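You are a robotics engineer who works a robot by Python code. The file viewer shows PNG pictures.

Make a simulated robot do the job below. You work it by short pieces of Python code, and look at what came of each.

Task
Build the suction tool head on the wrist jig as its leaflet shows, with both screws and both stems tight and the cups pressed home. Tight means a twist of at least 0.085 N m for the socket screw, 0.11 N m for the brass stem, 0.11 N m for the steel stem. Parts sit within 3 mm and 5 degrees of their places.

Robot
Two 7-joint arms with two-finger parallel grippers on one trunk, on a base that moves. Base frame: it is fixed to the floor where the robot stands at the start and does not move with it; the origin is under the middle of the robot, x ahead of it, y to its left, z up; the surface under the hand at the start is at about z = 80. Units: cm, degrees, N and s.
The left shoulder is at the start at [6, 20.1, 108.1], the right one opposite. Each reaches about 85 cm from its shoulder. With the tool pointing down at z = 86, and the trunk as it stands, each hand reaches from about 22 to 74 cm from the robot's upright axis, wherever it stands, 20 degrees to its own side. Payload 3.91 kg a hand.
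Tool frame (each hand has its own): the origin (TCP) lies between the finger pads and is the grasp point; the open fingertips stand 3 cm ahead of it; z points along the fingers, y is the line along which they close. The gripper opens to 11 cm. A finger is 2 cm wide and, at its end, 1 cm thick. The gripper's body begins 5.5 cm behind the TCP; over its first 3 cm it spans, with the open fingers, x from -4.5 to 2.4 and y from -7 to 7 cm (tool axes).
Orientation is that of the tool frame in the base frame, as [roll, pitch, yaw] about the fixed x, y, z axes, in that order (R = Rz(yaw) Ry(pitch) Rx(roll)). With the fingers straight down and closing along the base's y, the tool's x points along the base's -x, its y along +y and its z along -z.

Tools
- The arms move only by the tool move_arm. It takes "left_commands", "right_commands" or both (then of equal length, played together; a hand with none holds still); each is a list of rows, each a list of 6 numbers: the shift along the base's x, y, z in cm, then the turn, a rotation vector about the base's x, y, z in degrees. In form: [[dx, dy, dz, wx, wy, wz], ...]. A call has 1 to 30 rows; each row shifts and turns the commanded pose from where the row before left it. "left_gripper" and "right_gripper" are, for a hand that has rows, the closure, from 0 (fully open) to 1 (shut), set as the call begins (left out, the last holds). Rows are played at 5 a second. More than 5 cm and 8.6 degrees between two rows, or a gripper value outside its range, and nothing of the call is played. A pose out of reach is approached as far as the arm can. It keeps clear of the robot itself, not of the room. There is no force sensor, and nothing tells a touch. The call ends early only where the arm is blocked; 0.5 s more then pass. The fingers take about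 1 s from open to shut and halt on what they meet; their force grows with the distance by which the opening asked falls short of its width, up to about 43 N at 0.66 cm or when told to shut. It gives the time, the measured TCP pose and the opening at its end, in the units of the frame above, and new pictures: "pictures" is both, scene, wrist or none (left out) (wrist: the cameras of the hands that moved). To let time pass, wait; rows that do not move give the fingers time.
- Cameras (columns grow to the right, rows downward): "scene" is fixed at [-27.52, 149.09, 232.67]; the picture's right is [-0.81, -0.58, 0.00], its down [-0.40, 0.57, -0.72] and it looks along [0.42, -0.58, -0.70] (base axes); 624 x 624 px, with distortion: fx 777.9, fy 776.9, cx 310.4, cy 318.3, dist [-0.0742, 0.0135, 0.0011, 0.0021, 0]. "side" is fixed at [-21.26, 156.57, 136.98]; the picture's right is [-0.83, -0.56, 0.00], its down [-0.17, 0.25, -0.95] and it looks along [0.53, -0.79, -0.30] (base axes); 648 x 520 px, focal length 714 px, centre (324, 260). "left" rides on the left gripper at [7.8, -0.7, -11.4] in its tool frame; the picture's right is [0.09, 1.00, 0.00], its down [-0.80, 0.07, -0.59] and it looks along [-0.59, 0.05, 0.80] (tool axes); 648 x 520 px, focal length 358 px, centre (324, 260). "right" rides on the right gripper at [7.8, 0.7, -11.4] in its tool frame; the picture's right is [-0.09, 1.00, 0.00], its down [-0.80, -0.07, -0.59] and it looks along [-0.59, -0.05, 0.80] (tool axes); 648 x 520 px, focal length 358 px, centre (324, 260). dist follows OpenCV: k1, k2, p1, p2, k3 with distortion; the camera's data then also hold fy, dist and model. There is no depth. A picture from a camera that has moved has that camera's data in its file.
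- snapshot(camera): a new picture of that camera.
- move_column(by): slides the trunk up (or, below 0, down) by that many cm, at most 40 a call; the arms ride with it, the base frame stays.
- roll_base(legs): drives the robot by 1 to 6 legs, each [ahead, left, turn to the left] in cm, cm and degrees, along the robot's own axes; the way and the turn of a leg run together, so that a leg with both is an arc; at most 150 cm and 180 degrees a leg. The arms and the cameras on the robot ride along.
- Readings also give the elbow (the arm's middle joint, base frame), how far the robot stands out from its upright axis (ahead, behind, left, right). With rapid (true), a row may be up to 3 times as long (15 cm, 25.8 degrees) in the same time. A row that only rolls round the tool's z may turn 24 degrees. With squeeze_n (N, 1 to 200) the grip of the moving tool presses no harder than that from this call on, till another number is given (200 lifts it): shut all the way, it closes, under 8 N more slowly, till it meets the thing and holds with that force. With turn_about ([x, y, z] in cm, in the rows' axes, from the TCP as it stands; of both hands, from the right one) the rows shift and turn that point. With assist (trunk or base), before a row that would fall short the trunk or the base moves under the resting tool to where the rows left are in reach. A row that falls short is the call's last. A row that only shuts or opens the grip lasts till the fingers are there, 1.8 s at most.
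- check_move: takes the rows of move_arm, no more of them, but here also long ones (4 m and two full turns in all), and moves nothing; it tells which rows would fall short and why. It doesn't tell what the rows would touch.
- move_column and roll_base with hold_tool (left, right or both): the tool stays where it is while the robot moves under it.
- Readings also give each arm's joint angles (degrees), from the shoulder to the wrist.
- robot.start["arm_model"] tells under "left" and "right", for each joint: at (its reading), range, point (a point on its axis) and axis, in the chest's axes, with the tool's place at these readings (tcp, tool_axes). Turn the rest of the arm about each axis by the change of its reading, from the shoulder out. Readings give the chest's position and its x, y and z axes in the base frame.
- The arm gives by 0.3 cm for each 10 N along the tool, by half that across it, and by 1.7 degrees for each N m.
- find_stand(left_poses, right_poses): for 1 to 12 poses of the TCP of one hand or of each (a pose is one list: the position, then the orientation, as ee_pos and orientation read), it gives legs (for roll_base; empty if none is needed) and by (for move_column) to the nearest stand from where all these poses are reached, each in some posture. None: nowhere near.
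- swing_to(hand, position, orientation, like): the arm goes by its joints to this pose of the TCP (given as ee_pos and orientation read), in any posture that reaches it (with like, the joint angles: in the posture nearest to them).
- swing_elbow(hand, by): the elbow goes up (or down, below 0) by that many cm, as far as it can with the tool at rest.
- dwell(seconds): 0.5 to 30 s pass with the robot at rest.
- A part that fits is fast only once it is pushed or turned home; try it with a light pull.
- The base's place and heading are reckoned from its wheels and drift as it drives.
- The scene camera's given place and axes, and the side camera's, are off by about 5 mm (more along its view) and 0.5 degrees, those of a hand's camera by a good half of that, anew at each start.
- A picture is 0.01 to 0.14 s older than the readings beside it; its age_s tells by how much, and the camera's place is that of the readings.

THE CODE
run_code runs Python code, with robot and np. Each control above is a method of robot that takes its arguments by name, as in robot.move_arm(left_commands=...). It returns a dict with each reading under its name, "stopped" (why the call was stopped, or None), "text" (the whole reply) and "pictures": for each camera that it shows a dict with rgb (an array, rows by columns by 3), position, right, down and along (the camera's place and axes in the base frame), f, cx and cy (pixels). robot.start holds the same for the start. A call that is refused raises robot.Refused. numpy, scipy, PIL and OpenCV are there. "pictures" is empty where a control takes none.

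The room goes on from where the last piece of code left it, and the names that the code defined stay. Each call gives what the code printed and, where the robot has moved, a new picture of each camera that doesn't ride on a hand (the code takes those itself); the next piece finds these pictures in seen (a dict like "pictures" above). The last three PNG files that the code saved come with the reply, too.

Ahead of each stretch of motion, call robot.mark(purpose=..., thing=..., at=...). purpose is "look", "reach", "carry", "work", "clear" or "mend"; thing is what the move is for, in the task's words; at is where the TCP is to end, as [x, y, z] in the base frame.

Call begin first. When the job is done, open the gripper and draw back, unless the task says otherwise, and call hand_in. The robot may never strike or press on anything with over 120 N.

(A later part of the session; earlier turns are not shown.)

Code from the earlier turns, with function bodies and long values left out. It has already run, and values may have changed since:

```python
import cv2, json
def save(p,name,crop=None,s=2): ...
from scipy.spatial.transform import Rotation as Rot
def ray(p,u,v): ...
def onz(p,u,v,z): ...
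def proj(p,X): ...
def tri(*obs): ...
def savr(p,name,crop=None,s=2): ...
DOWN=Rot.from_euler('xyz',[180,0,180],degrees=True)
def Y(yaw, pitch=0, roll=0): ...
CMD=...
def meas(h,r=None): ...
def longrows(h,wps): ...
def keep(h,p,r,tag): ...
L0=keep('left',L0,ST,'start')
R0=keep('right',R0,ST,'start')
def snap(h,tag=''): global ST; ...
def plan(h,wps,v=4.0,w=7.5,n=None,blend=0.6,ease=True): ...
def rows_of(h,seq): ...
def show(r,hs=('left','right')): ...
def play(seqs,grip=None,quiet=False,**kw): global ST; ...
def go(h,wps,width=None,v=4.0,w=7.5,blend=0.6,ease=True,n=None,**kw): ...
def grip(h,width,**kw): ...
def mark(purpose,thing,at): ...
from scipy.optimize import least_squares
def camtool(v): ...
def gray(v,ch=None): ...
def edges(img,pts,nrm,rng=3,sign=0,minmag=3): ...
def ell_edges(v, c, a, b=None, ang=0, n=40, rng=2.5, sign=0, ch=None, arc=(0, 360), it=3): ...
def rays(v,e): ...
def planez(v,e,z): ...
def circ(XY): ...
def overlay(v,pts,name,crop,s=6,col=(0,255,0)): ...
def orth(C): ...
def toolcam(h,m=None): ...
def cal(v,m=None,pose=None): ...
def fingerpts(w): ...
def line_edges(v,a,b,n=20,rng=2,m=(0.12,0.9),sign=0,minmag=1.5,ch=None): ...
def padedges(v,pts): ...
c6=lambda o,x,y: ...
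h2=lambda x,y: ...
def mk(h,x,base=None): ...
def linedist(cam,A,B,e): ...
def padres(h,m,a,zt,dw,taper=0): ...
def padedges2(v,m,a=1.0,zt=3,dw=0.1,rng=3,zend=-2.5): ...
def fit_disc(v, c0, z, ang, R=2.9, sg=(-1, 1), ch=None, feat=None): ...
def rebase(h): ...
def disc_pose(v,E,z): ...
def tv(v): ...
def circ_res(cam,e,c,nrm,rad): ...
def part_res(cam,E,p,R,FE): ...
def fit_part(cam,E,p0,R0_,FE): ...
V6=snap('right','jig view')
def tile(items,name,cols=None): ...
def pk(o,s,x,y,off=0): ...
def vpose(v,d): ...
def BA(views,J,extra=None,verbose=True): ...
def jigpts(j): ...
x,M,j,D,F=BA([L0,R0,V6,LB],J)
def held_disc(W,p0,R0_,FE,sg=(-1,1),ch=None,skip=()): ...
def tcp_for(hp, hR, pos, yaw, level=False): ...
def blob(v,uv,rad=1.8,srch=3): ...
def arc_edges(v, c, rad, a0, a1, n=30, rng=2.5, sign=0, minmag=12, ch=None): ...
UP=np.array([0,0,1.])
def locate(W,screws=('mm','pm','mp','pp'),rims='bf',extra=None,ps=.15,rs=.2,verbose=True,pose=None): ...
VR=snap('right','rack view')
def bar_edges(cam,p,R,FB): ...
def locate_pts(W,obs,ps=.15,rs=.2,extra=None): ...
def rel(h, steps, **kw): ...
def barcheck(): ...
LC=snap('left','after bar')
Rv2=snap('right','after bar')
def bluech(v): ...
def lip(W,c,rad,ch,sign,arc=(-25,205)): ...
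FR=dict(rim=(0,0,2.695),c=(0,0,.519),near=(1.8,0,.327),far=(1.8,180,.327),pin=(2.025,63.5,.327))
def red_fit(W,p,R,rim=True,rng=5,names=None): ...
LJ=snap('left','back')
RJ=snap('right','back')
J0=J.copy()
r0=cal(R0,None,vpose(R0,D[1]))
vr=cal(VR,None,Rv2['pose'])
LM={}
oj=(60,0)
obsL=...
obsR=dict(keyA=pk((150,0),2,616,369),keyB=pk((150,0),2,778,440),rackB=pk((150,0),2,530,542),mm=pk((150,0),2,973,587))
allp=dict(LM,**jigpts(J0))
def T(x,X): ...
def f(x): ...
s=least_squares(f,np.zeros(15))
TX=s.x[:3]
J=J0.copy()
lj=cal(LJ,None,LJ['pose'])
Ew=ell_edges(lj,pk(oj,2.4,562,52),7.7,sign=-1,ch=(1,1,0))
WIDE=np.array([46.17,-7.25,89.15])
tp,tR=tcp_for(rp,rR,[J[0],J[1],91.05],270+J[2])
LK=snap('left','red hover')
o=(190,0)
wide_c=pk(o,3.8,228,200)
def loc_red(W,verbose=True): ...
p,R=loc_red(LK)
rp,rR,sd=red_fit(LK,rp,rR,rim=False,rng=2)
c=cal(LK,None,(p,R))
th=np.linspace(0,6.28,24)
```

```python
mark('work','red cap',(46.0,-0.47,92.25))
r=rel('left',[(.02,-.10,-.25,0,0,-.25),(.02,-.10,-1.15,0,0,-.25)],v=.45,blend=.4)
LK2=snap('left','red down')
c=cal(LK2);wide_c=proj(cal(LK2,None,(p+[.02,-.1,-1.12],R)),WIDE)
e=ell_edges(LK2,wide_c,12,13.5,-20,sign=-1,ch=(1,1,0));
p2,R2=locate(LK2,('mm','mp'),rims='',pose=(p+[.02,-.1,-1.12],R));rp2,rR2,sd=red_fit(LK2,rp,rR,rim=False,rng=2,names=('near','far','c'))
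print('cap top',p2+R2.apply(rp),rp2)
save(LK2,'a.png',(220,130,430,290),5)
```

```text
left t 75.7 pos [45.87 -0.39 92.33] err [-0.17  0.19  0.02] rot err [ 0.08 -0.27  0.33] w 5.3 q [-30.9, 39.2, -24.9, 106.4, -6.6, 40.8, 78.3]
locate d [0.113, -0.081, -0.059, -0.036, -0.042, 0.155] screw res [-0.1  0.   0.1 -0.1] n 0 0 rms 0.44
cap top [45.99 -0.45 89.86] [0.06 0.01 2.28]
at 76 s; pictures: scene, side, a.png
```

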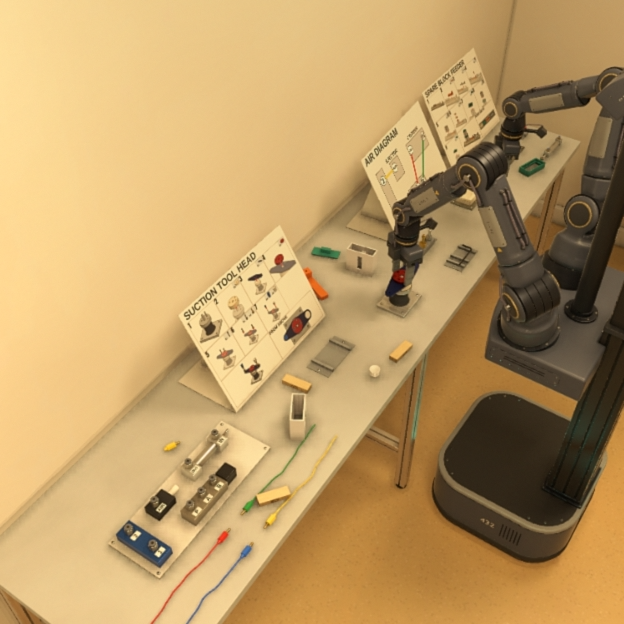

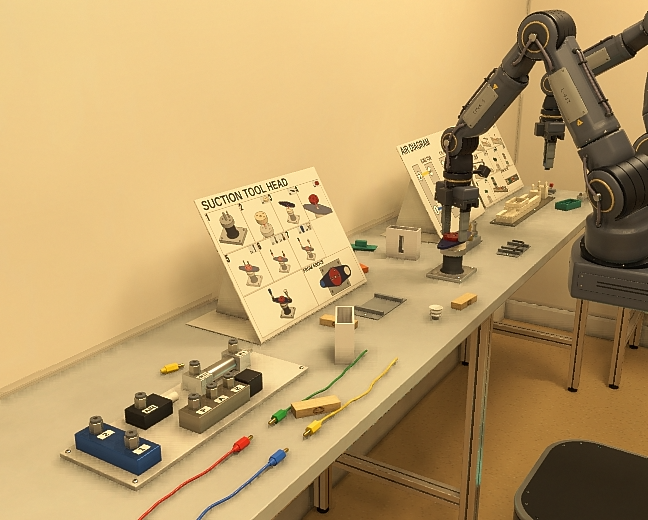

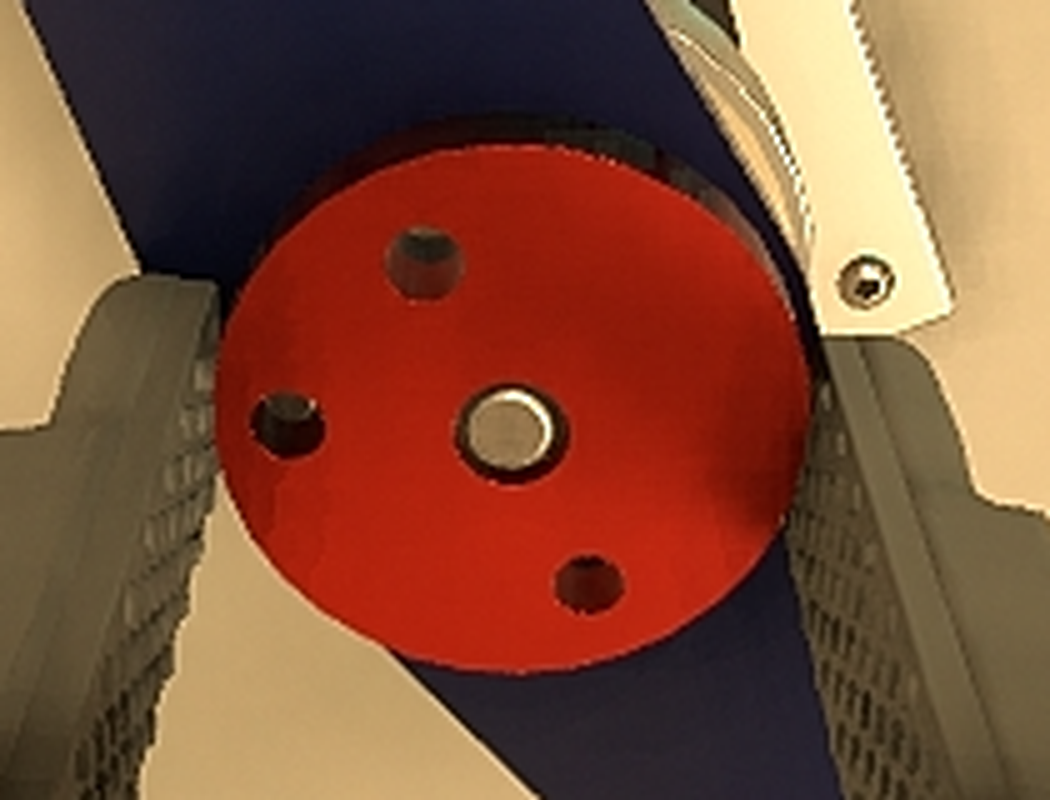

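```python
o=(100,0)
for n,a,b in [('s1',pk((180,55),5.5,1095,840),pk(o,2.8,796,673)),('s2',pk((180,55),5.5,907,864),pk(o,2.8,686,661)),('brass top',pk((180,55),5.5,703,955),pk(o,2.8,564,695)),('steel top',pk((180,55),5.5,498,975),pk(o,2.8,437,676))]:
    X,e=tri((r0,*a),(vr,*b));print(n,X,e,T(TX,X))
S1=T(TX,[52.0,-15.32,84.0]);S2=T(TX,[52.15,-19.32,84.0]);print(S1,S2)
mark('clear','red cap',(46,-2,97))
r=grip('left',7.0,quiet=True)
CMD['left']=(p2,R2)
r=go('left',[(p2+[0,-.3,3.5],R2)],v=3,blend=.3,quiet=True)
LK3=snap('left','cap free')
mark('reach','first socket screw',S1+[0,0,2.5])
r=go('left',[((49.5,-12,96),Y(82)),(S1+[0,0,5.5],Y(91.5))],width=2.6)
LS=snap('left','screw1 pre');tile([(LK3,(220,90,430,260),3),(LS,(250,40,400,260),4.5)],'a.png')
```

```text
s1 [ 51.88 -15.28  84.02] [0.07 0.07] [ 51.19 -16.08  84.02]
s2 [ 52.25 -19.21  83.73] [0.07 0.07] [ 51.51 -20.02  83.73]
brass top [ 52.11 -23.44  87.08] [0.01 0.01] [ 51.32 -24.25  87.08]
steel top [ 52.32 -27.63  86.82] [0.05 0.05] [ 51.48 -28.44  86.82]
[ 51.31 -16.13  84.  ] [ 51.41 -20.13  84.  ]
left t 79.5 pos [ 51.36 -16.22  89.72] err [ 0.05 -0.09  0.22] rot err [-0.11  0.4  -0.1 ] w 2.59 q [-42.6, 61.1, -26.2, 81.4, 7.0, 50.2, 114.0]
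at 80 s; pictures: scene, side, a.png
```

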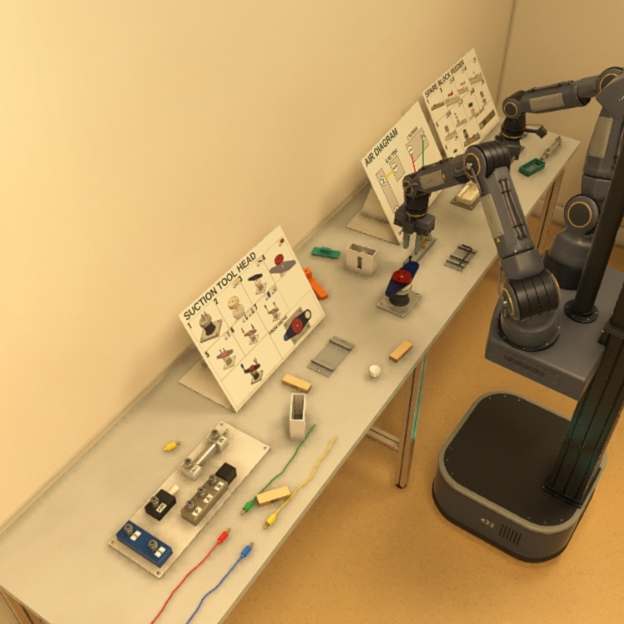

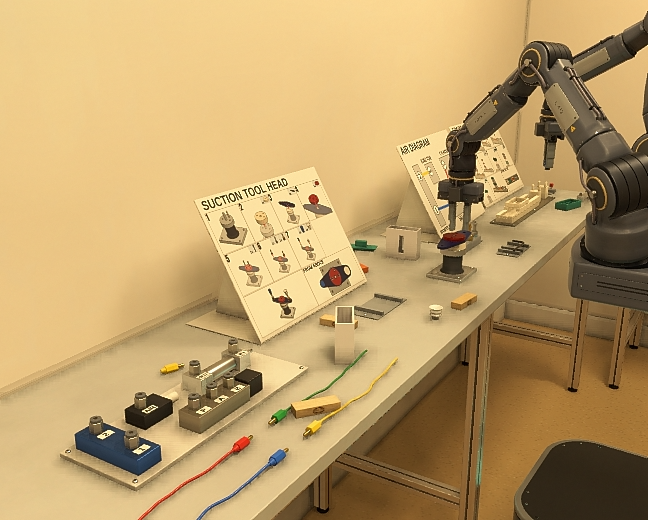

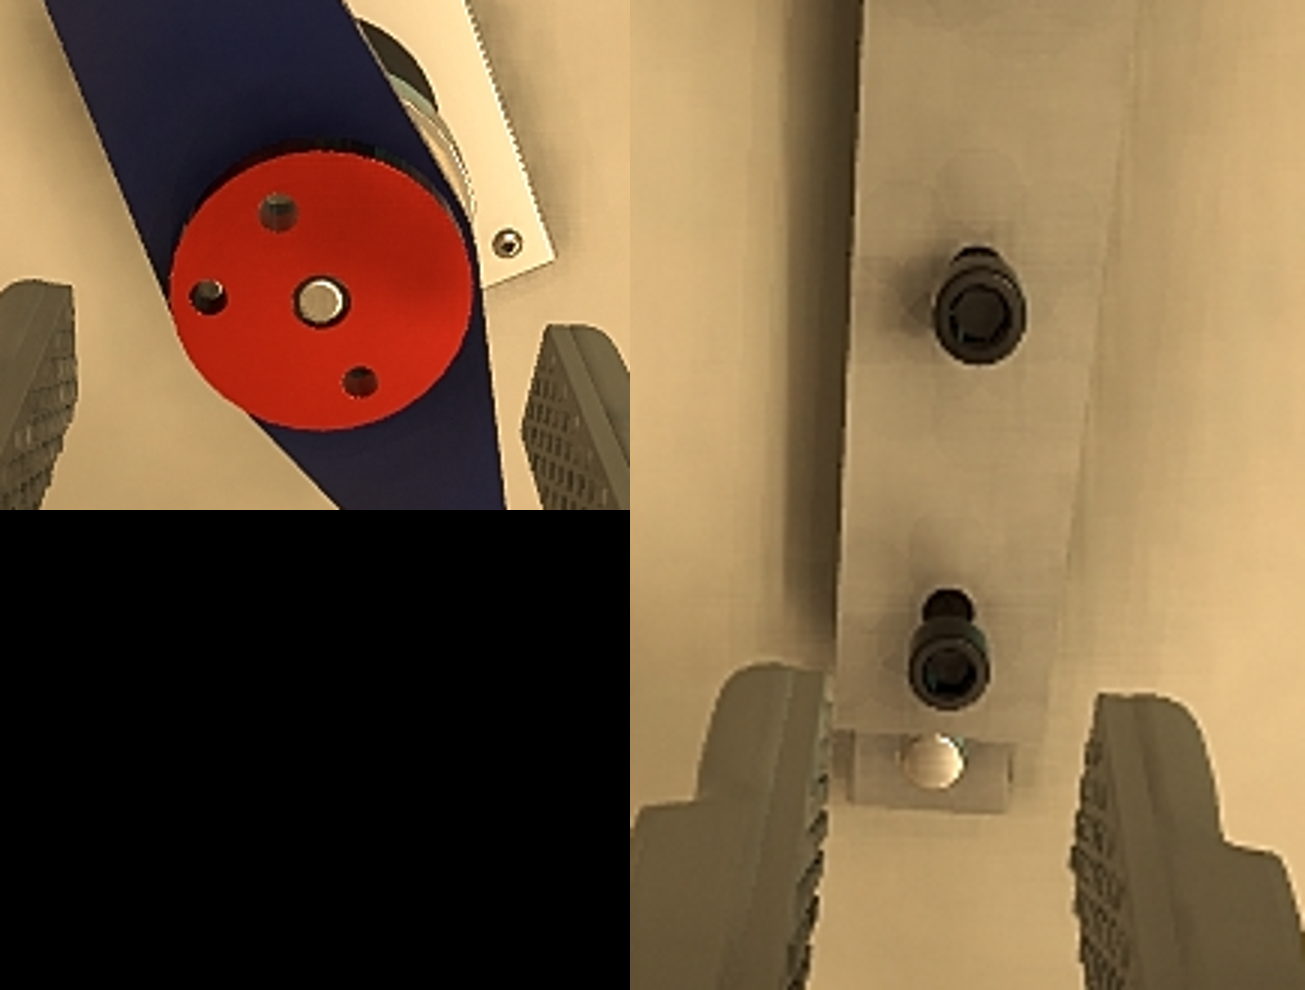

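```python
def toW1(c):
    d=dict(c);Rz=Rot.from_euler('z',TX[2],degrees=True)
    d.update(position=T(TX,c['position']),right=Rz.apply(c['right']),down=Rz.apply(c['down']),along=Rz.apply(c['along']));return d
tile([(VR,(235,190,420,260),7)],'b.png')
save(LS,'a.png',(200,0,470,260),4.4)
ls=cal(LS);o=(250,40)
def head_fit(cam,uv,a,z,arc=(0,180)):
    e=ell_edges(cam,uv,a,a*.93,sign=1,arc=arc,it=1,rng=2.5,n=24);return e
e1=head_fit(ls,pk(o,4.5,949,672,630),9);e2=head_fit(ls,pk(o,4.5,980,317,630),10.2)
for z in(83.7,84,84.3):
    a=circ(planez(ls,e1,z))[0];b=circ(planez(ls,e2,z))[0];print(z,a,b,np.linalg.norm(a[:2]-b[:2]))
```

```text
Traceback (most recent call last):
  File "code48", line 10, in <module>
    e1=head_fit(ls,pk(o,4.5,949,672,630),9);e2=head_fit(ls,pk(o,4.5,980,317,630),10.2)
TypeError: head_fit() missing 1 required positional argument: 'z'
at 80 s; pictures: b.png, a.png
```

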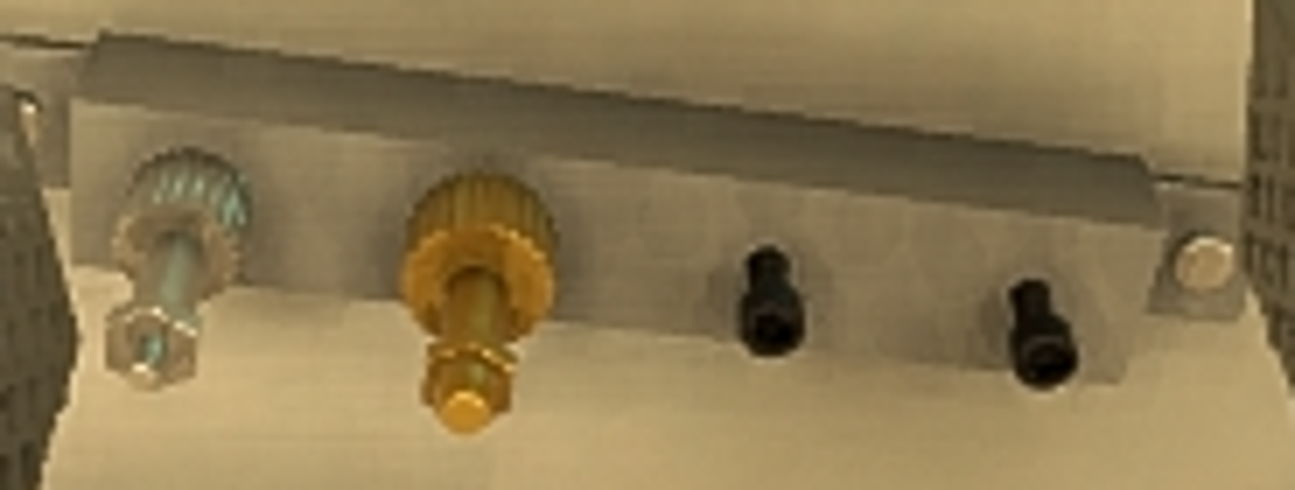

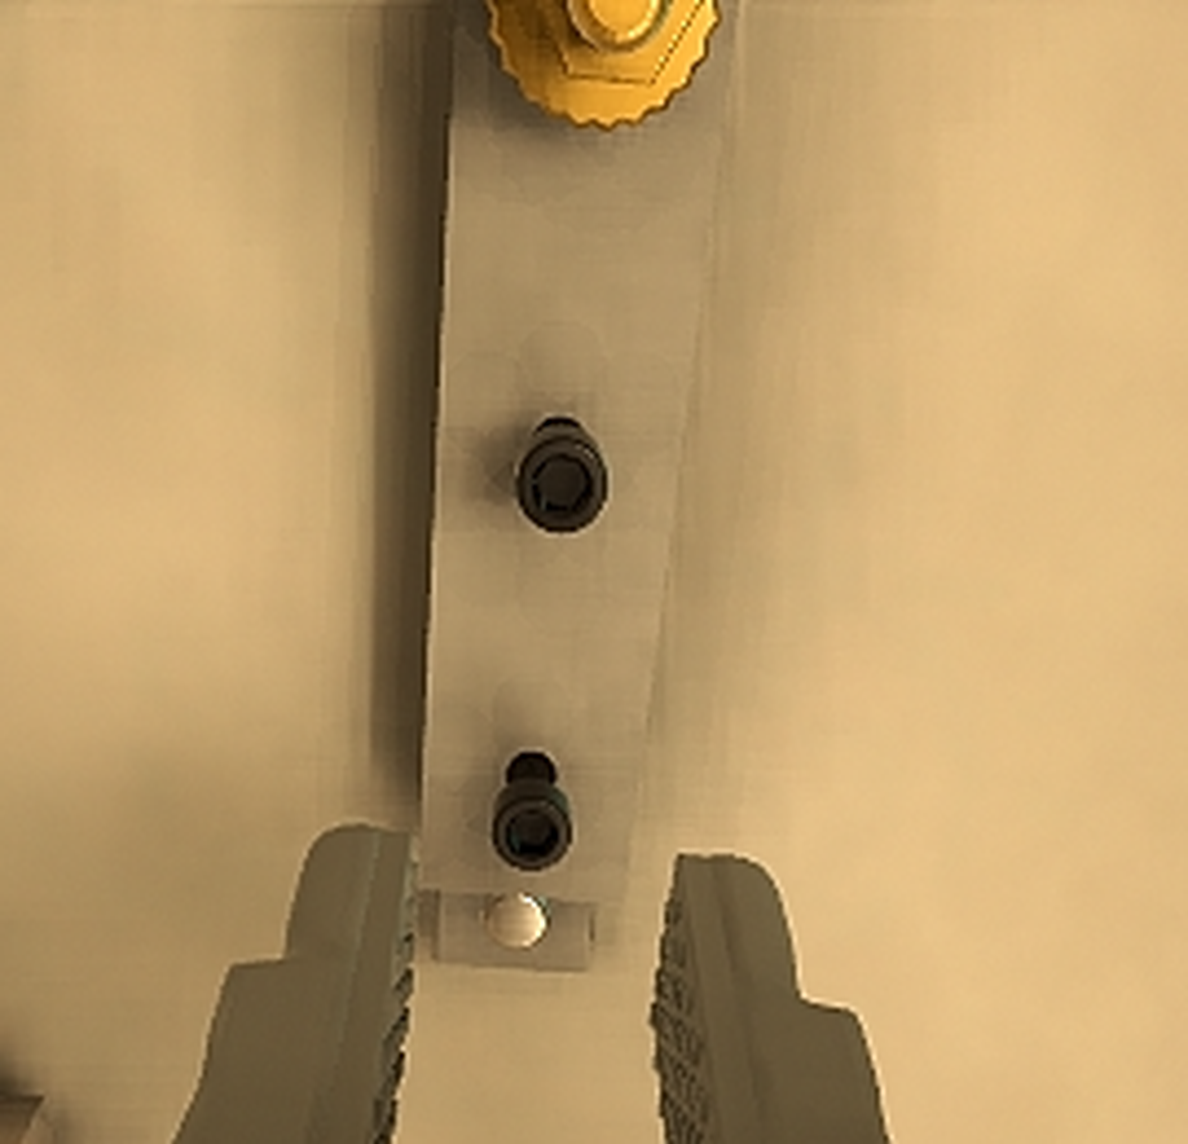

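```python
def head_fit(cam,uv,a,arc=(0,180)):
    return ell_edges(cam,uv,a,a*.93,sign=1,arc=arc,it=1,rng=2.5,n=24)
e1=head_fit(ls,pk(o,4.5,949,672,630),9);e2=head_fit(ls,pk(o,4.5,980,317,630),10.2)
for z in(83.7,84,84.3):
    a=circ(planez(ls,e1,z))[0];b=circ(planez(ls,e2,z))[0];print(z,a,b,np.linalg.norm(a[:2]-b[:2]))
vr1,r01=toW1(vr),toW1(r0);oa=(200,0);ob=(235,190);oc=(180,55)
for n,a,b,c in [('s1',(532,832),(1046,360),(1095,840)),('s2',(562,486),(773,326),(907,864)),('rackA',(516,920),(1205,264),(1212,755)),('s1 foot',(531,775),(1029,298),(1087,805)),('corner',(423,887),(1163,225),(1166,736))]:
    print(n,*tri((ls,*pk(oa,4.4,*a)),(vr1,*pk(ob,7,*b)),(r01,*pk(oc,5.5,*c))))
print(LS['tcp'])
```

```text
83.7 [ 51.35 -15.85   0.49] [ 51.47 -19.93   0.49] 4.0772662717403785
84 [ 51.37 -15.99   0.48] [ 51.48 -20.     0.48] 4.008674547171781
84.3 [ 51.38 -16.13   0.47] [ 51.5  -20.07   0.48] 3.9400828747508987
s1 [ 51.34 -16.02  83.9 ] [0.05 0.05 0.07]
s2 [ 51.47 -19.99  83.86] [0.03 0.06 0.06]
rackA [ 51.26 -13.05  80.62] [0.03 0.06 0.06]
s1 foot [ 51.37 -16.02  82.21] [0.03 0.04 0.04]
corner [ 52.25 -13.03  78.22] [0.9  0.29 0.75]
[ 51.36 -16.22  89.72]
at 80 s; pictures: none, as the robot has not moved
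```

```python
rebase('left')
mark('reach','first socket screw',(51.36,-15.97,86.45))
r=go('left',[((51.36,-15.97,88),Y(91.5)),((51.36,-15.97,86.45),Y(91.5))],v=1.6,blend=.45)
LS2=snap('left','screw1 open')
def ring(cam,c,rad,n=36):
    th=np.linspace(0,2*np.pi,n,endpoint=False);return proj(cam,np.array(c)+rad*np.stack([np.cos(th),np.sin(th),0*th],1))
ct=tv(LS2)
overlay(LS2,[ring(ct,[0,0,2.5],.49),ring(ct,[0,0,3.1],.49)],'a.png',(280,165,370,245),12)
```

```text
left t 81.0 pos [ 51.38 -15.99  85.99] err [ 0.02 -0.02 -0.46] rot err [-0.1 -0.1 -0.2] w 2.59 q [-41.2, 64.4, -25.6, 82.5, 7.6, 45.1, 113.3]
at 81 s; pictures: scene, side, a.png
```

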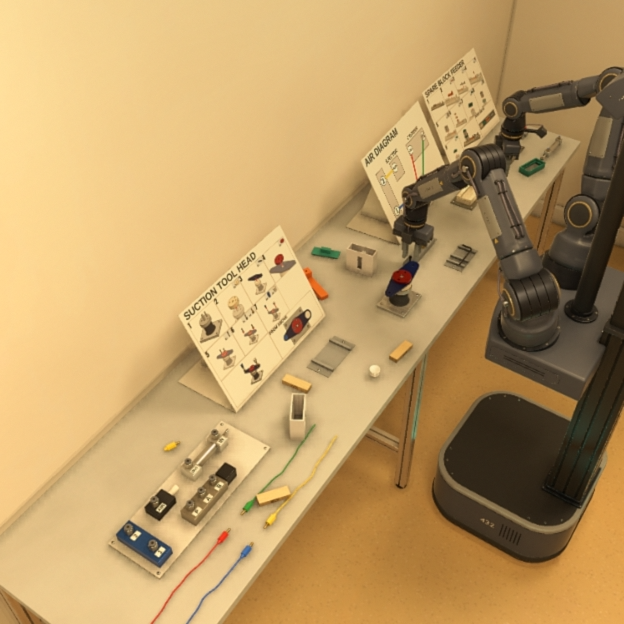

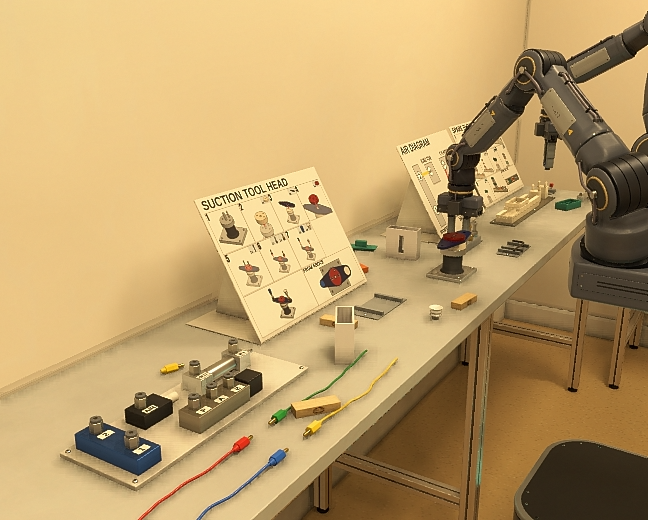

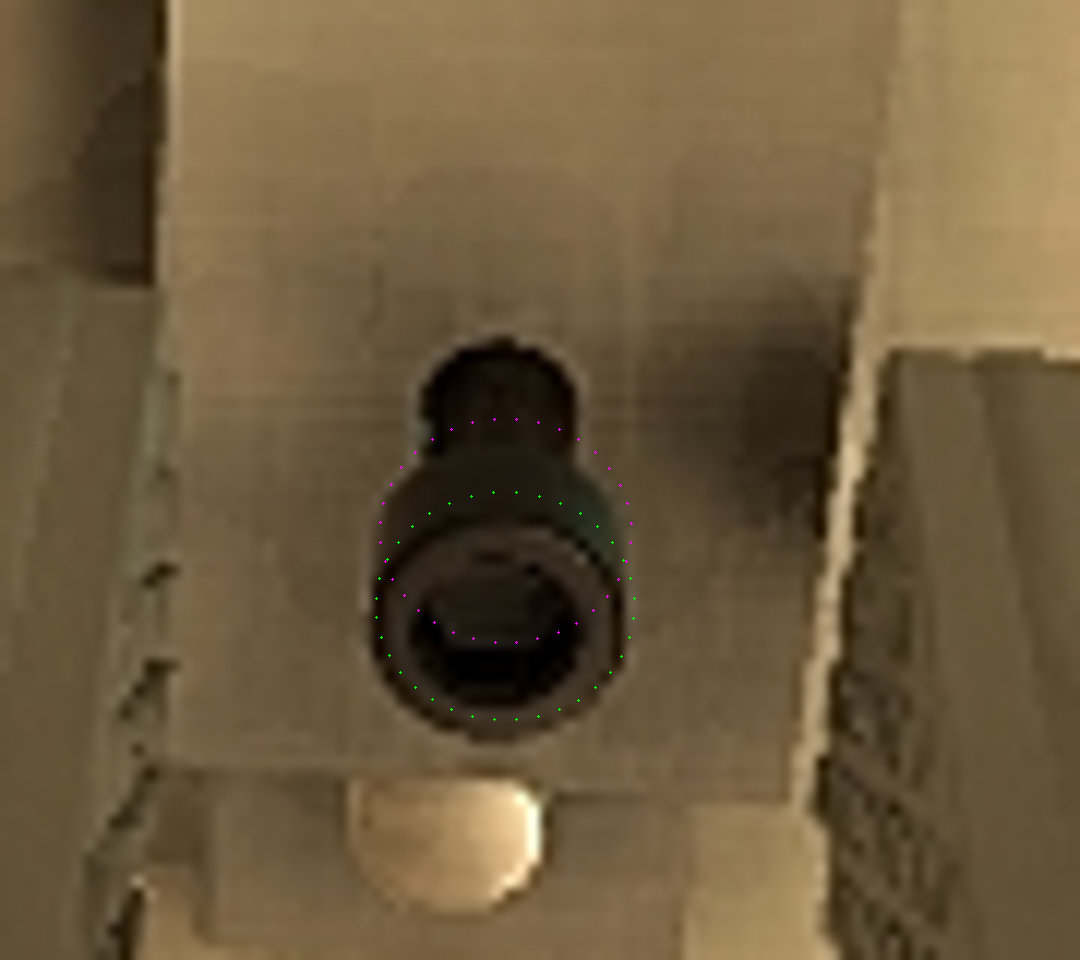

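```python
def head_edges(cam,c,rad=.49,rng=4):
    for it in range(2):
        e=arc_edges(cam,np.array(c,float),rad,95,265,n=24,rng=rng if it==0 else 1.5,sign=1,minmag=5)
        s=least_squares(lambda x:circ_res(cam,e,np.array([x[0],x[1],c[2]]),UP,x[2]),[c[0],c[1],rad],loss='soft_l1',f_scale=.3);c=[s.x[0],s.x[1],c[2]];rad=s.x[2]
    return e
def two_heads(W,z0):
    cam=tv(W);ea=head_edges(cam,[-.05,0,z0],rng=5);eb=head_edges(cam,[3.97,.05,z0],rng=6)
    for z in(z0-.3,z0,z0+.3):
        s=least_squares(lambda x:np.r_[circ_res(cam,ea,np.array([x[0],x[1],z]),UP,x[4]),circ_res(cam,eb,np.array([x[2],x[3],z]),UP,x[4])],[0,0,4,0,.49],loss='soft_l1',f_scale=.3)
        print(round(z,2),s.x.round(3).tolist(),np.hypot(*(s.x[:2]-s.x[2:4])).round(3),np.std(s.fun).round(2),len(ea),len(eb))
two_heads(LS,5.77);two_heads(LS2,2.3)
```

```text
5.47 [-0.122, -0.064, 3.829, -0.08, 0.476] 3.951 0.1 24 24
5.77 [-0.262, -0.054, 3.757, -0.071, 0.484] 4.02 0.1 24 24
6.07 [-0.403, -0.043, 3.685, -0.061, 0.493] 4.088 0.1 24 24
2.0 [0.18, -0.04, 4.117, -0.065, 0.473] 3.938 0.12 24 24
2.3 [0.01, -0.027, 4.033, -0.052, 0.483] 4.023 0.12 24 24
2.6 [-0.159, -0.013, 3.95, -0.04, 0.493] 4.109 0.12 24 24
at 81 s; pictures: none, as the robot has not moved
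```

```python
r=grip('left',0)
LS3=snap('left','screw1 held');two_heads(LS3,2.25)
jp=jigpts(J);HF=jp['far'].copy();HN=jp['near'].copy()
print(robot.check_move(left_commands=longrows('left',[(CMD['left'][0]+[0,0,5],Y(91.5)),((HF[0],HF[1],97),Y(148)),((HF[0],HF[1],92),Y(148))]))['text'])
if .7<r['left_width']<1.05:
    mark('carry','first socket screw',(HF[0],HF[1],93))
    c0=CMD['left'][0]
    r=go('left',[(c0+[0,0,3.5],Y(91.5))],v=1.5,blend=.4,quiet=True)
    LS4=snap('left','screw1 lifted')
    r=go('left',[(c0+[-.5,1,11.5],Y(110)),((HF[0],HF[1],97.5),Y(148))])
    print(r['text'][-520:-280])
LS5=snap('left','screw1 hover');tile([(LS4,(280,130,370,245),6),(LS5,(210,60,440,260),3.6)],'a.png')
```

```text
left t 81.7 pos [ 51.41 -16.    86.02] err [ 0.05 -0.03 -0.43] rot err [-0.1 -0.1 -0.2] w 0.89 q [-41.2, 64.5, -25.6, 82.3, 7.5, 45.3, 113.3]
1.95 [0.223, -0.006, 4.126, -0.035, 0.465] 3.903 0.22 24 24
2.25 [0.054, 0.008, 4.042, -0.022, 0.475] 3.988 0.22 24 24
2.55 [-0.115, 0.022, 3.958, -0.008, 0.485] 4.073 0.22 24 24
every row is in reach
left t 85.5 pos [45.81  1.29 97.24] err [-0.14 -0.04 -0.26] rot err [ 0.28  0.06 -0.4 ] w 0.89 q [-48.6, 39.8, -50.1, 104.8, 12.1, 49.8, 145.4]
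3, 0.17, 137.97]
right_ee_pos: [39.0, -49.54, 103.05]
right_orientation: [179.7, 0.3, -149.8]
right_width: 1.81
right_joint angles: [15.4, 7.9, -1.5, 107.6, -21.6, 60.0, -37.4]
right_elbow: [11.68, -46.27, 139.06]
left joints allow a turn a
at 86 s; pictures: scene, side, a.png
```

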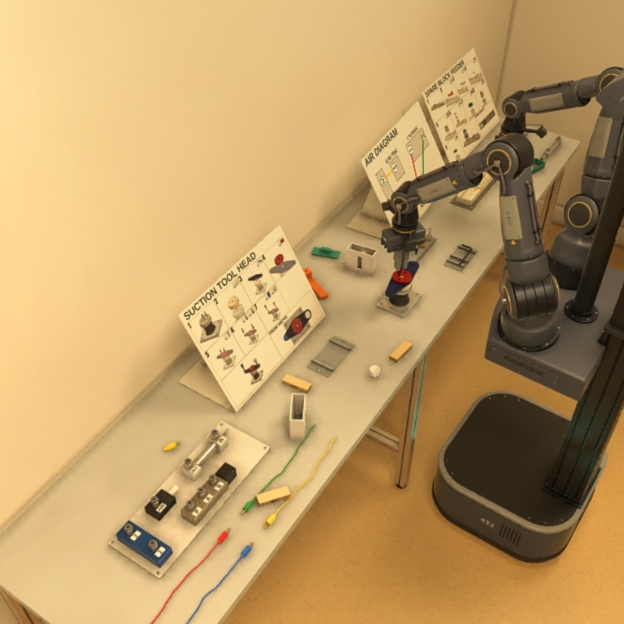

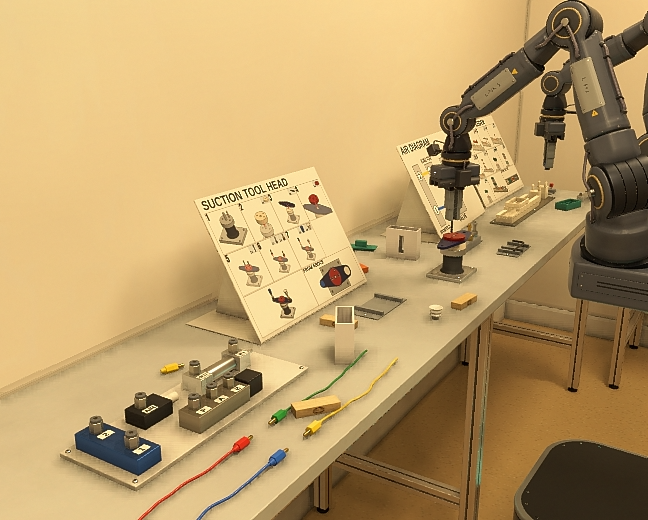

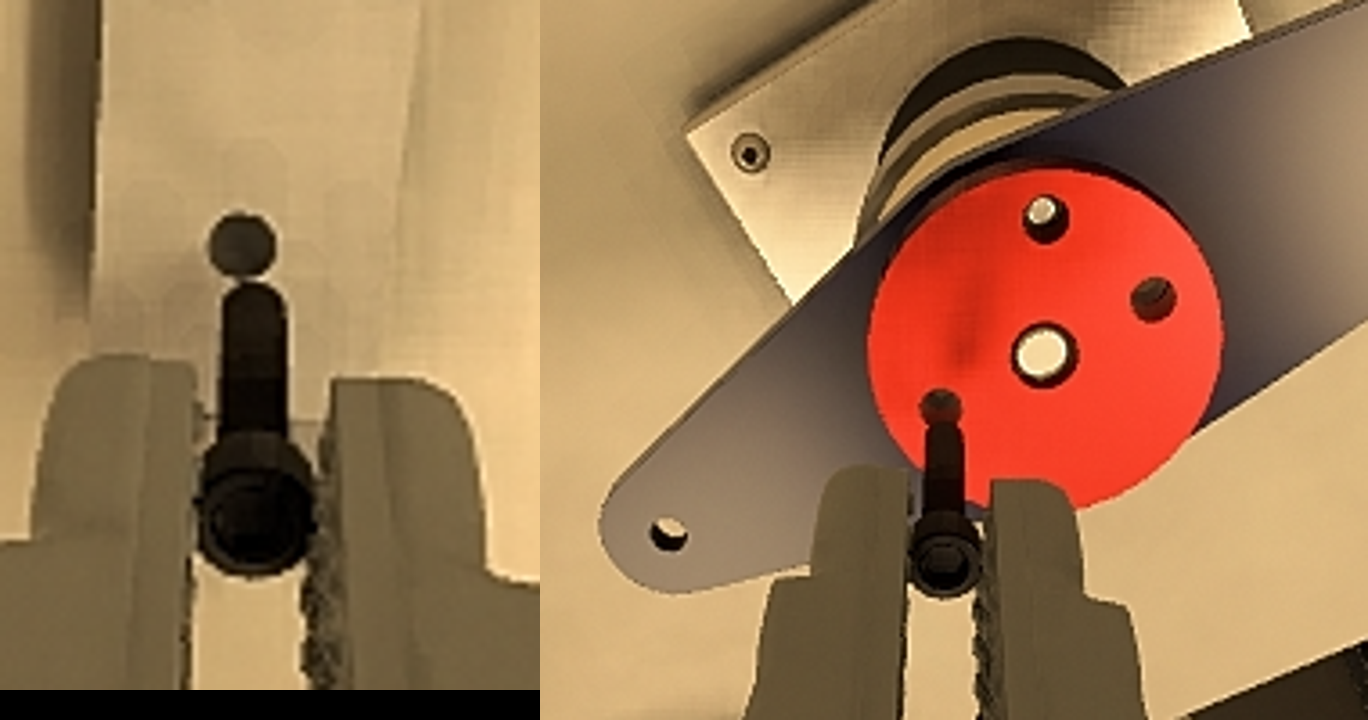

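```python
print(r['text'][r['text'].find('left joints allow'):][:80])
def cap_in_tool(W,guess=None,names=('rim','c','near','far','pin'),arcs=None,rng=5):
    p,R=guess or (W['tcp'],W['R']);cp=R.inv().apply(np.array([J[0],J[1],89.85])-p);cR=R.inv()*Rot.from_euler('z',270+J[2],degrees=True)
    cam=tv(W);R0=cR
    for it in range(3):
        E={}
        for n in names:
            rr,a,rad=FR[n];th=np.linspace(0,2*np.pi,24,endpoint=False)
            X=cp+cR.apply(np.stack([rr*np.cos(np.radians(a))+rad*np.cos(th),rr*np.sin(np.radians(a))+rad*np.sin(th),0*th],1))
            (cx,cy),(A,B),an=cv2.fitEllipse(proj(cam,X).astype(np.float32))
            e=ell_edges(cam,(cx,cy),A/2,B/2,an,rng=rng if it==0 else 1.5,sign=-1 if n=='rim' else 1,ch=(1,-1,0),it=1,n=72 if n=='rim' else 30)
            E[n]=e[~hidden(W,e)] if len(e) else e
        s=least_squares(lambda x:np.r_[part_res(cam,E,x[:3],Rot.from_rotvec(x[3:],degrees=True)*R0,FR)/.4,x[3:5]/.3,x[5]/1.],np.r_[cp,0,0,0],loss='soft_l1',f_scale=.7)
        cp,cR=s.x[:3],Rot.from_rotvec(s.x[3:],degrees=True)*R0
    print('cap',cp.round(3).tolist(),'rot',s.x[3:],'rms',(np.std(s.fun)*.4).round(2),{k:len(e) for k,e in E.items()})
    Rw=Rot.from_euler('z',270+J[2],degrees=True)*cR.inv();W['pose']=(np.array([J[0],J[1],89.85])-Rw.apply(cp),Rw)
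    return cp,cR
def hidden(W,e,extra=None):
    m=np.zeros((520,648),np.uint8);cam=tv(W);w=W['width']/2
    for s in(-1,1):
        X=[[x,s*(w+y),z] for x in(-1.08,1.08) for y,z in((-.05,3.08),(1.1,3.08),(1.6,1.3),(1.7,-4),(-.05,-4))]
        cv2.fillConvexPoly(m,cv2.convexHull(np.round(proj(cam,X)).astype(np.int32)),1)
    for (x0,y0,z0,z1,rad) in W.get('held',[]):
        cv2.fillConvexPoly(m,cv2.convexHull(np.round(np.r_[ring(cam,[x0,y0,z0],rad),ring(cam,[x0,y0,z1],rad)]).astype(np.int32)),1)
    m=cv2.dilate(m,np.ones((3,3),np.uint8));m[300:]=1
    i=np.clip(np.round(e).astype(int),0,[647,519]);return m[i[:,1],i[:,0]]>0
LS5['held']=[(.05,0,2.2,2.9,.52),(.05,0,2.9,6.2,.32)]
cp,cR=cap_in_tool(LS5)
hole=cp+cR.apply([-1.8,0,0]);print('far hole in tool',hole,'pose',LS5['pose'][0],(LS5['pose'][1]*DOWN.inv()).as_euler('zyx',degrees=True))
ct=tv(LS4)
for z in(5.6,5.9,6.2):
    e=arc_edges(ct,np.array([.05,0,z]),.29,-70,70,n=16,rng=3,sign=1,minmag=5)
    s=least_squares(lambda x:circ_res(ct,e,np.array([x[0],x[1],z]),UP,.29),[0,0],loss='soft_l1',f_scale=.3);print(z,s.x.round(3),np.std(s.fun).round(2),len(e))
overlay(LS4,[ring(ct,[.05,0,2.25],.48),ring(ct,[.05,0,2.85],.5),ring(ct,[.05,0,5.85],.3)],'a.png',(295,160,355,235),12)
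```

```text
left joints allow a turn about the tool's z of: [360.0, -70.0]
trunk travel left
cap [0.977, 1.45, 7.331] rot [0.28 0.43 0.33] rms 0.14 {'rim': 57, 'c': 30, 'near': 30, 'far': 19, 'pin': 30}
far hole in tool [-0.02 -0.05  7.34] pose [46.02  1.24 97.19] [147.93   0.57   0.26]
5.6 [ 0.23 -0.02] 0.14 10
5.9 [ 0.11 -0.01] 0.09 16
6.2 [-0.02 -0.  ] 0.08 16
at 86 s; pictures: a.png
```

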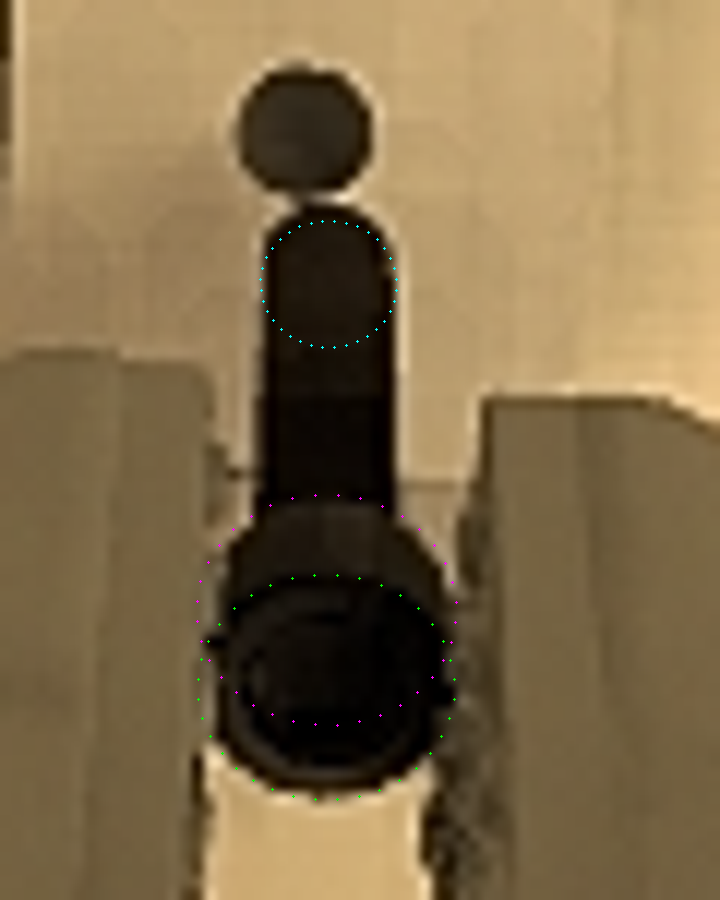

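```python
TIP=np.array([.05,-.01,6.05])
CMD['left']=LS5['pose'];R_=Y(148)
hole_w=LS5['pose'][0]+LS5['pose'][1].apply(hole);print(hole_w);HF=hole_w
mark('work','first socket screw',(HF[0],HF[1],93))
r=go('left',[(hole_w+[0,0,.2]-R_.apply(TIP),R_)],v=.6,blend=.3)
LS6=snap('left','screw1 mouth');LS6['held']=LS5['held']
cp,cR=cap_in_tool(LS6,CMD['left'],names=('rim','c','near','pin'))
print('hole in tool',cp+cR.apply([-1.8,0,0]),(LS6['pose'][1]*DOWN.inv()).as_euler('zyx',degrees=True))
save(LS6,'a.png',(290,140,370,235),9)
```

```text
[45.95  1.33 89.85]
left t 86.5 pos [45.73  1.43 96.24] err [-0.18  0.08  0.14] rot err [-0.2 -0.7 -0.4] w 0.89 q [-47.6, 40.2, -49.3, 106.2, 13.0, 46.8, 144.4]
cap [0.993, 1.569, 6.309] rot [-0.05  0.12 -0.03] rms 0.15 {'rim': 55, 'c': 30, 'near': 30, 'pin': 30}
hole in tool [-0.    0.07  6.31] [147.97   0.07   0.1 ]
at 87 s; pictures: scene, side, a.png
```

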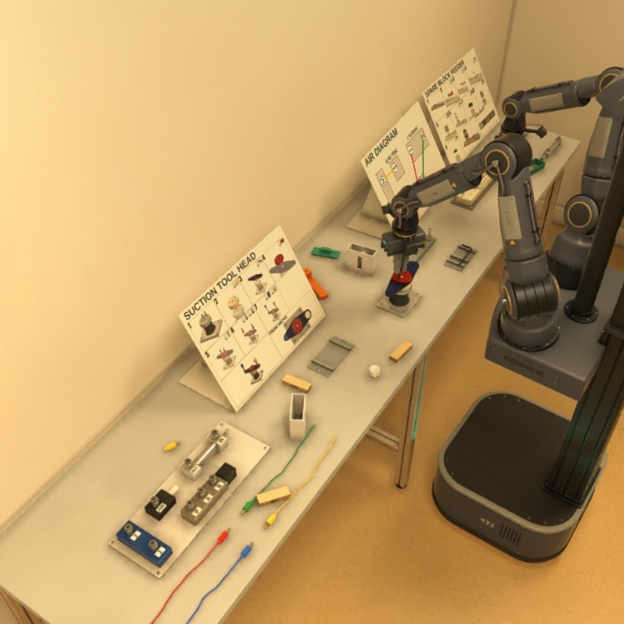

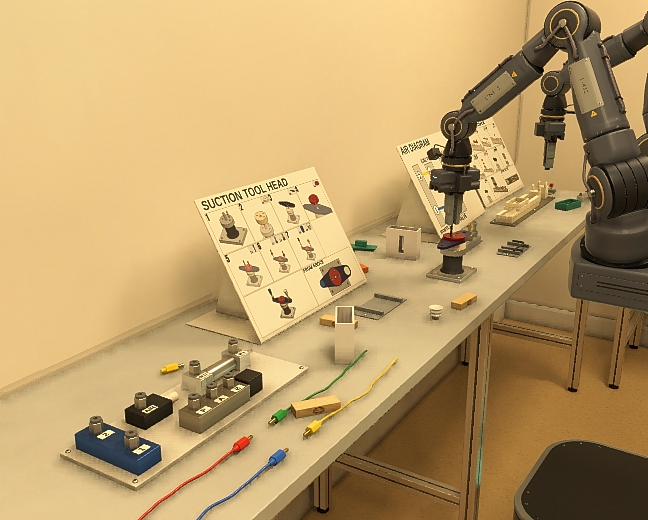

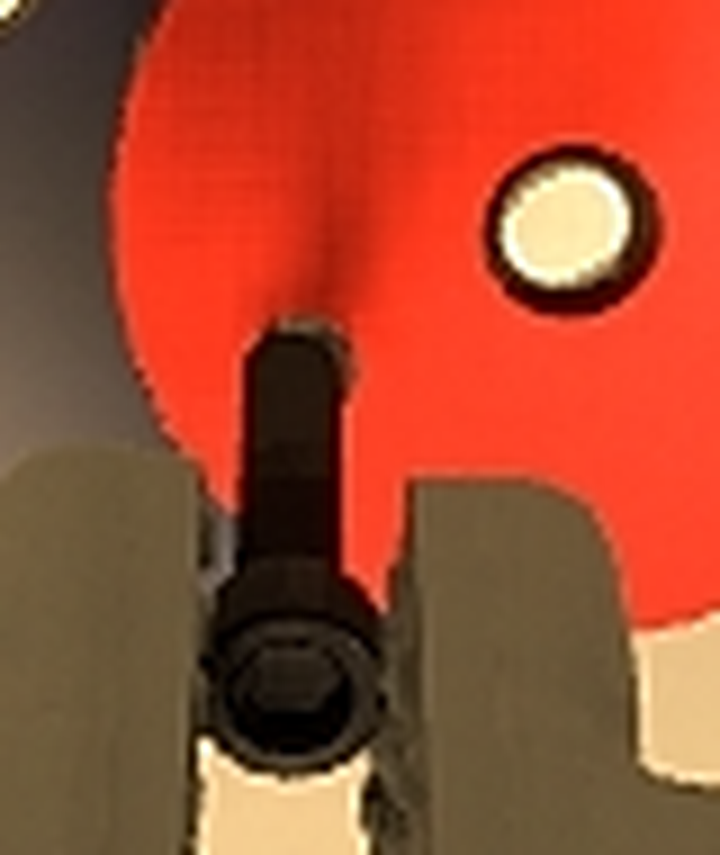

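```python
def head_in_tool(W,z=2.25,g=(.05,0)):
    cam=tv(W);e=arc_edges(cam,np.array([g[0],g[1],z]),.48,135,225,n=16,rng=4,sign=1,minmag=4)
    s=least_squares(lambda x:circ_res(cam,e,np.array([x[0],x[1],z]),UP,.48),list(g),loss='soft_l1',f_scale=.3);return s.x.round(3),len(e)
d=R_.apply([-.04,.08,0])
r=rel('left',[(d[0],d[1],0),(d[0],d[1],-.75)],v=.3,blend=.3)
LS7=snap('left','screw1 in');LS7['held']=LS5['held']
cp,cR=cap_in_tool(LS7,(LS6['pose'][0]+[d[0],d[1],-.75],R_),names=('rim','c','near','pin'))
print('hole in tool',cp+cR.apply([-1.8,0,0]),(LS7['pose'][1]*DOWN.inv()).as_euler('zyx',degrees=True),head_in_tool(LS6),head_in_tool(LS7))
save(LS7,'a.png',(290,140,370,235),7)
```

```text
left t 87.8 pos [45.55  1.35 95.44] err [-0.28  0.05  0.09] rot err [-0.2 -0.7 -0.4] w 0.89 q [-46.9, 40.9, -48.7, 107.1, 13.5, 45.2, 143.9]
cap [1.118, 1.474, 5.46] rot [ 0.    0.11 -0.2 ] rms 0.13 {'rim': 53, 'c': 30, 'near': 30, 'pin': 30}
hole in tool [ 0.12 -0.02  5.46] [147.8    0.09   0.05] (array([0.06, 0.01]), 16) (array([0.06, 0.01]), 16)
at 88 s; pictures: scene, side, a.png
```

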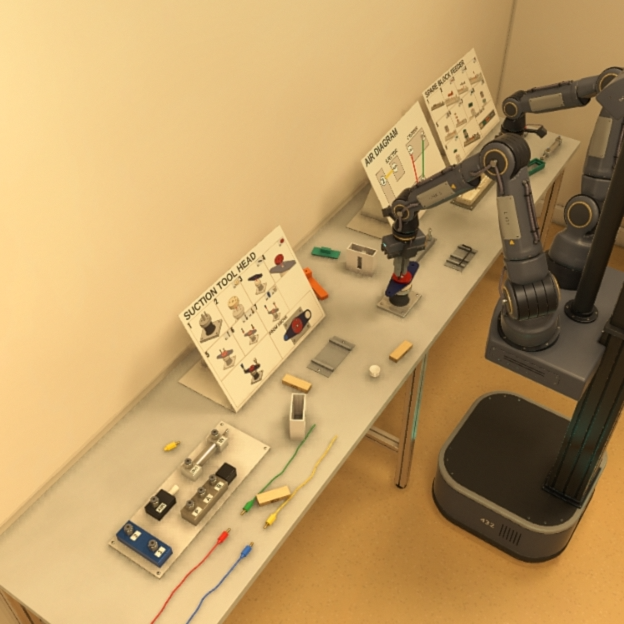

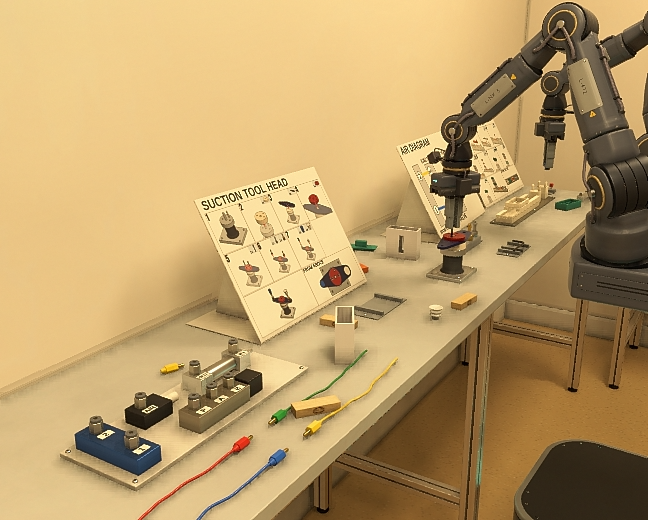

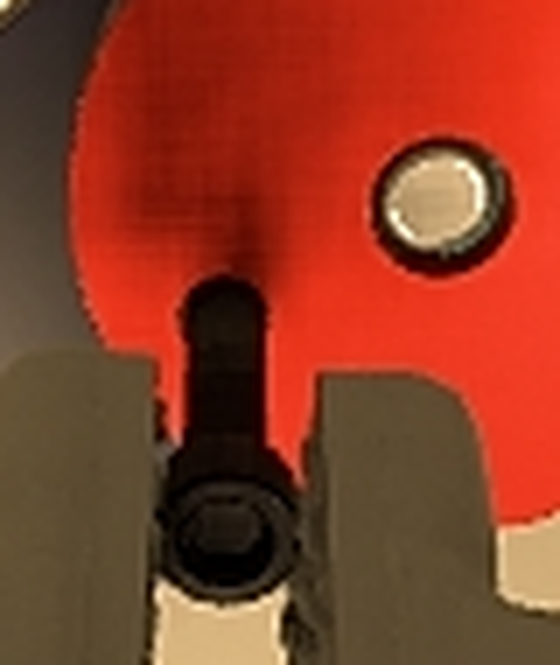

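```python
d=R_.apply([.03,-.01,0])
r=rel('left',[(d[0],d[1],-2.3)],v=.55,blend=.35)
LS8=snap('left','screw1 at thread');LS8['held']=LS5['held']
cp,cR=cap_in_tool(LS8,(LS7['pose'][0]+[d[0],d[1],-2.3],R_),names=('rim','c','near','pin'))
print('hole in tool',cp+cR.apply([-1.8,0,0]),(LS8['pose'][1]*DOWN.inv()).as_euler('zyx',degrees=True),head_in_tool(LS8))
save(LS8,'a.png',(270,110,430,250),6)
```

```text
left t 89.3 pos [45.68  1.44 93.11] err [-0.18  0.15  0.06] rot err [-0.29 -0.65 -0.4 ] w 0.87 q [-44.2, 43.4, -46.6, 107.6, 15.3, 41.9, 142.4]
cap [1.107, 1.541, 3.205] rot [ 0.07  0.04 -1.09] rms 0.15 {'rim': 51, 'c': 19, 'near': 30, 'pin': 30}
hole in tool [0.08 0.06 3.2 ] [146.91   0.07  -0.03] (array([0.14, 0.01]), 16)
at 89 s; pictures: scene, side, a.png
```

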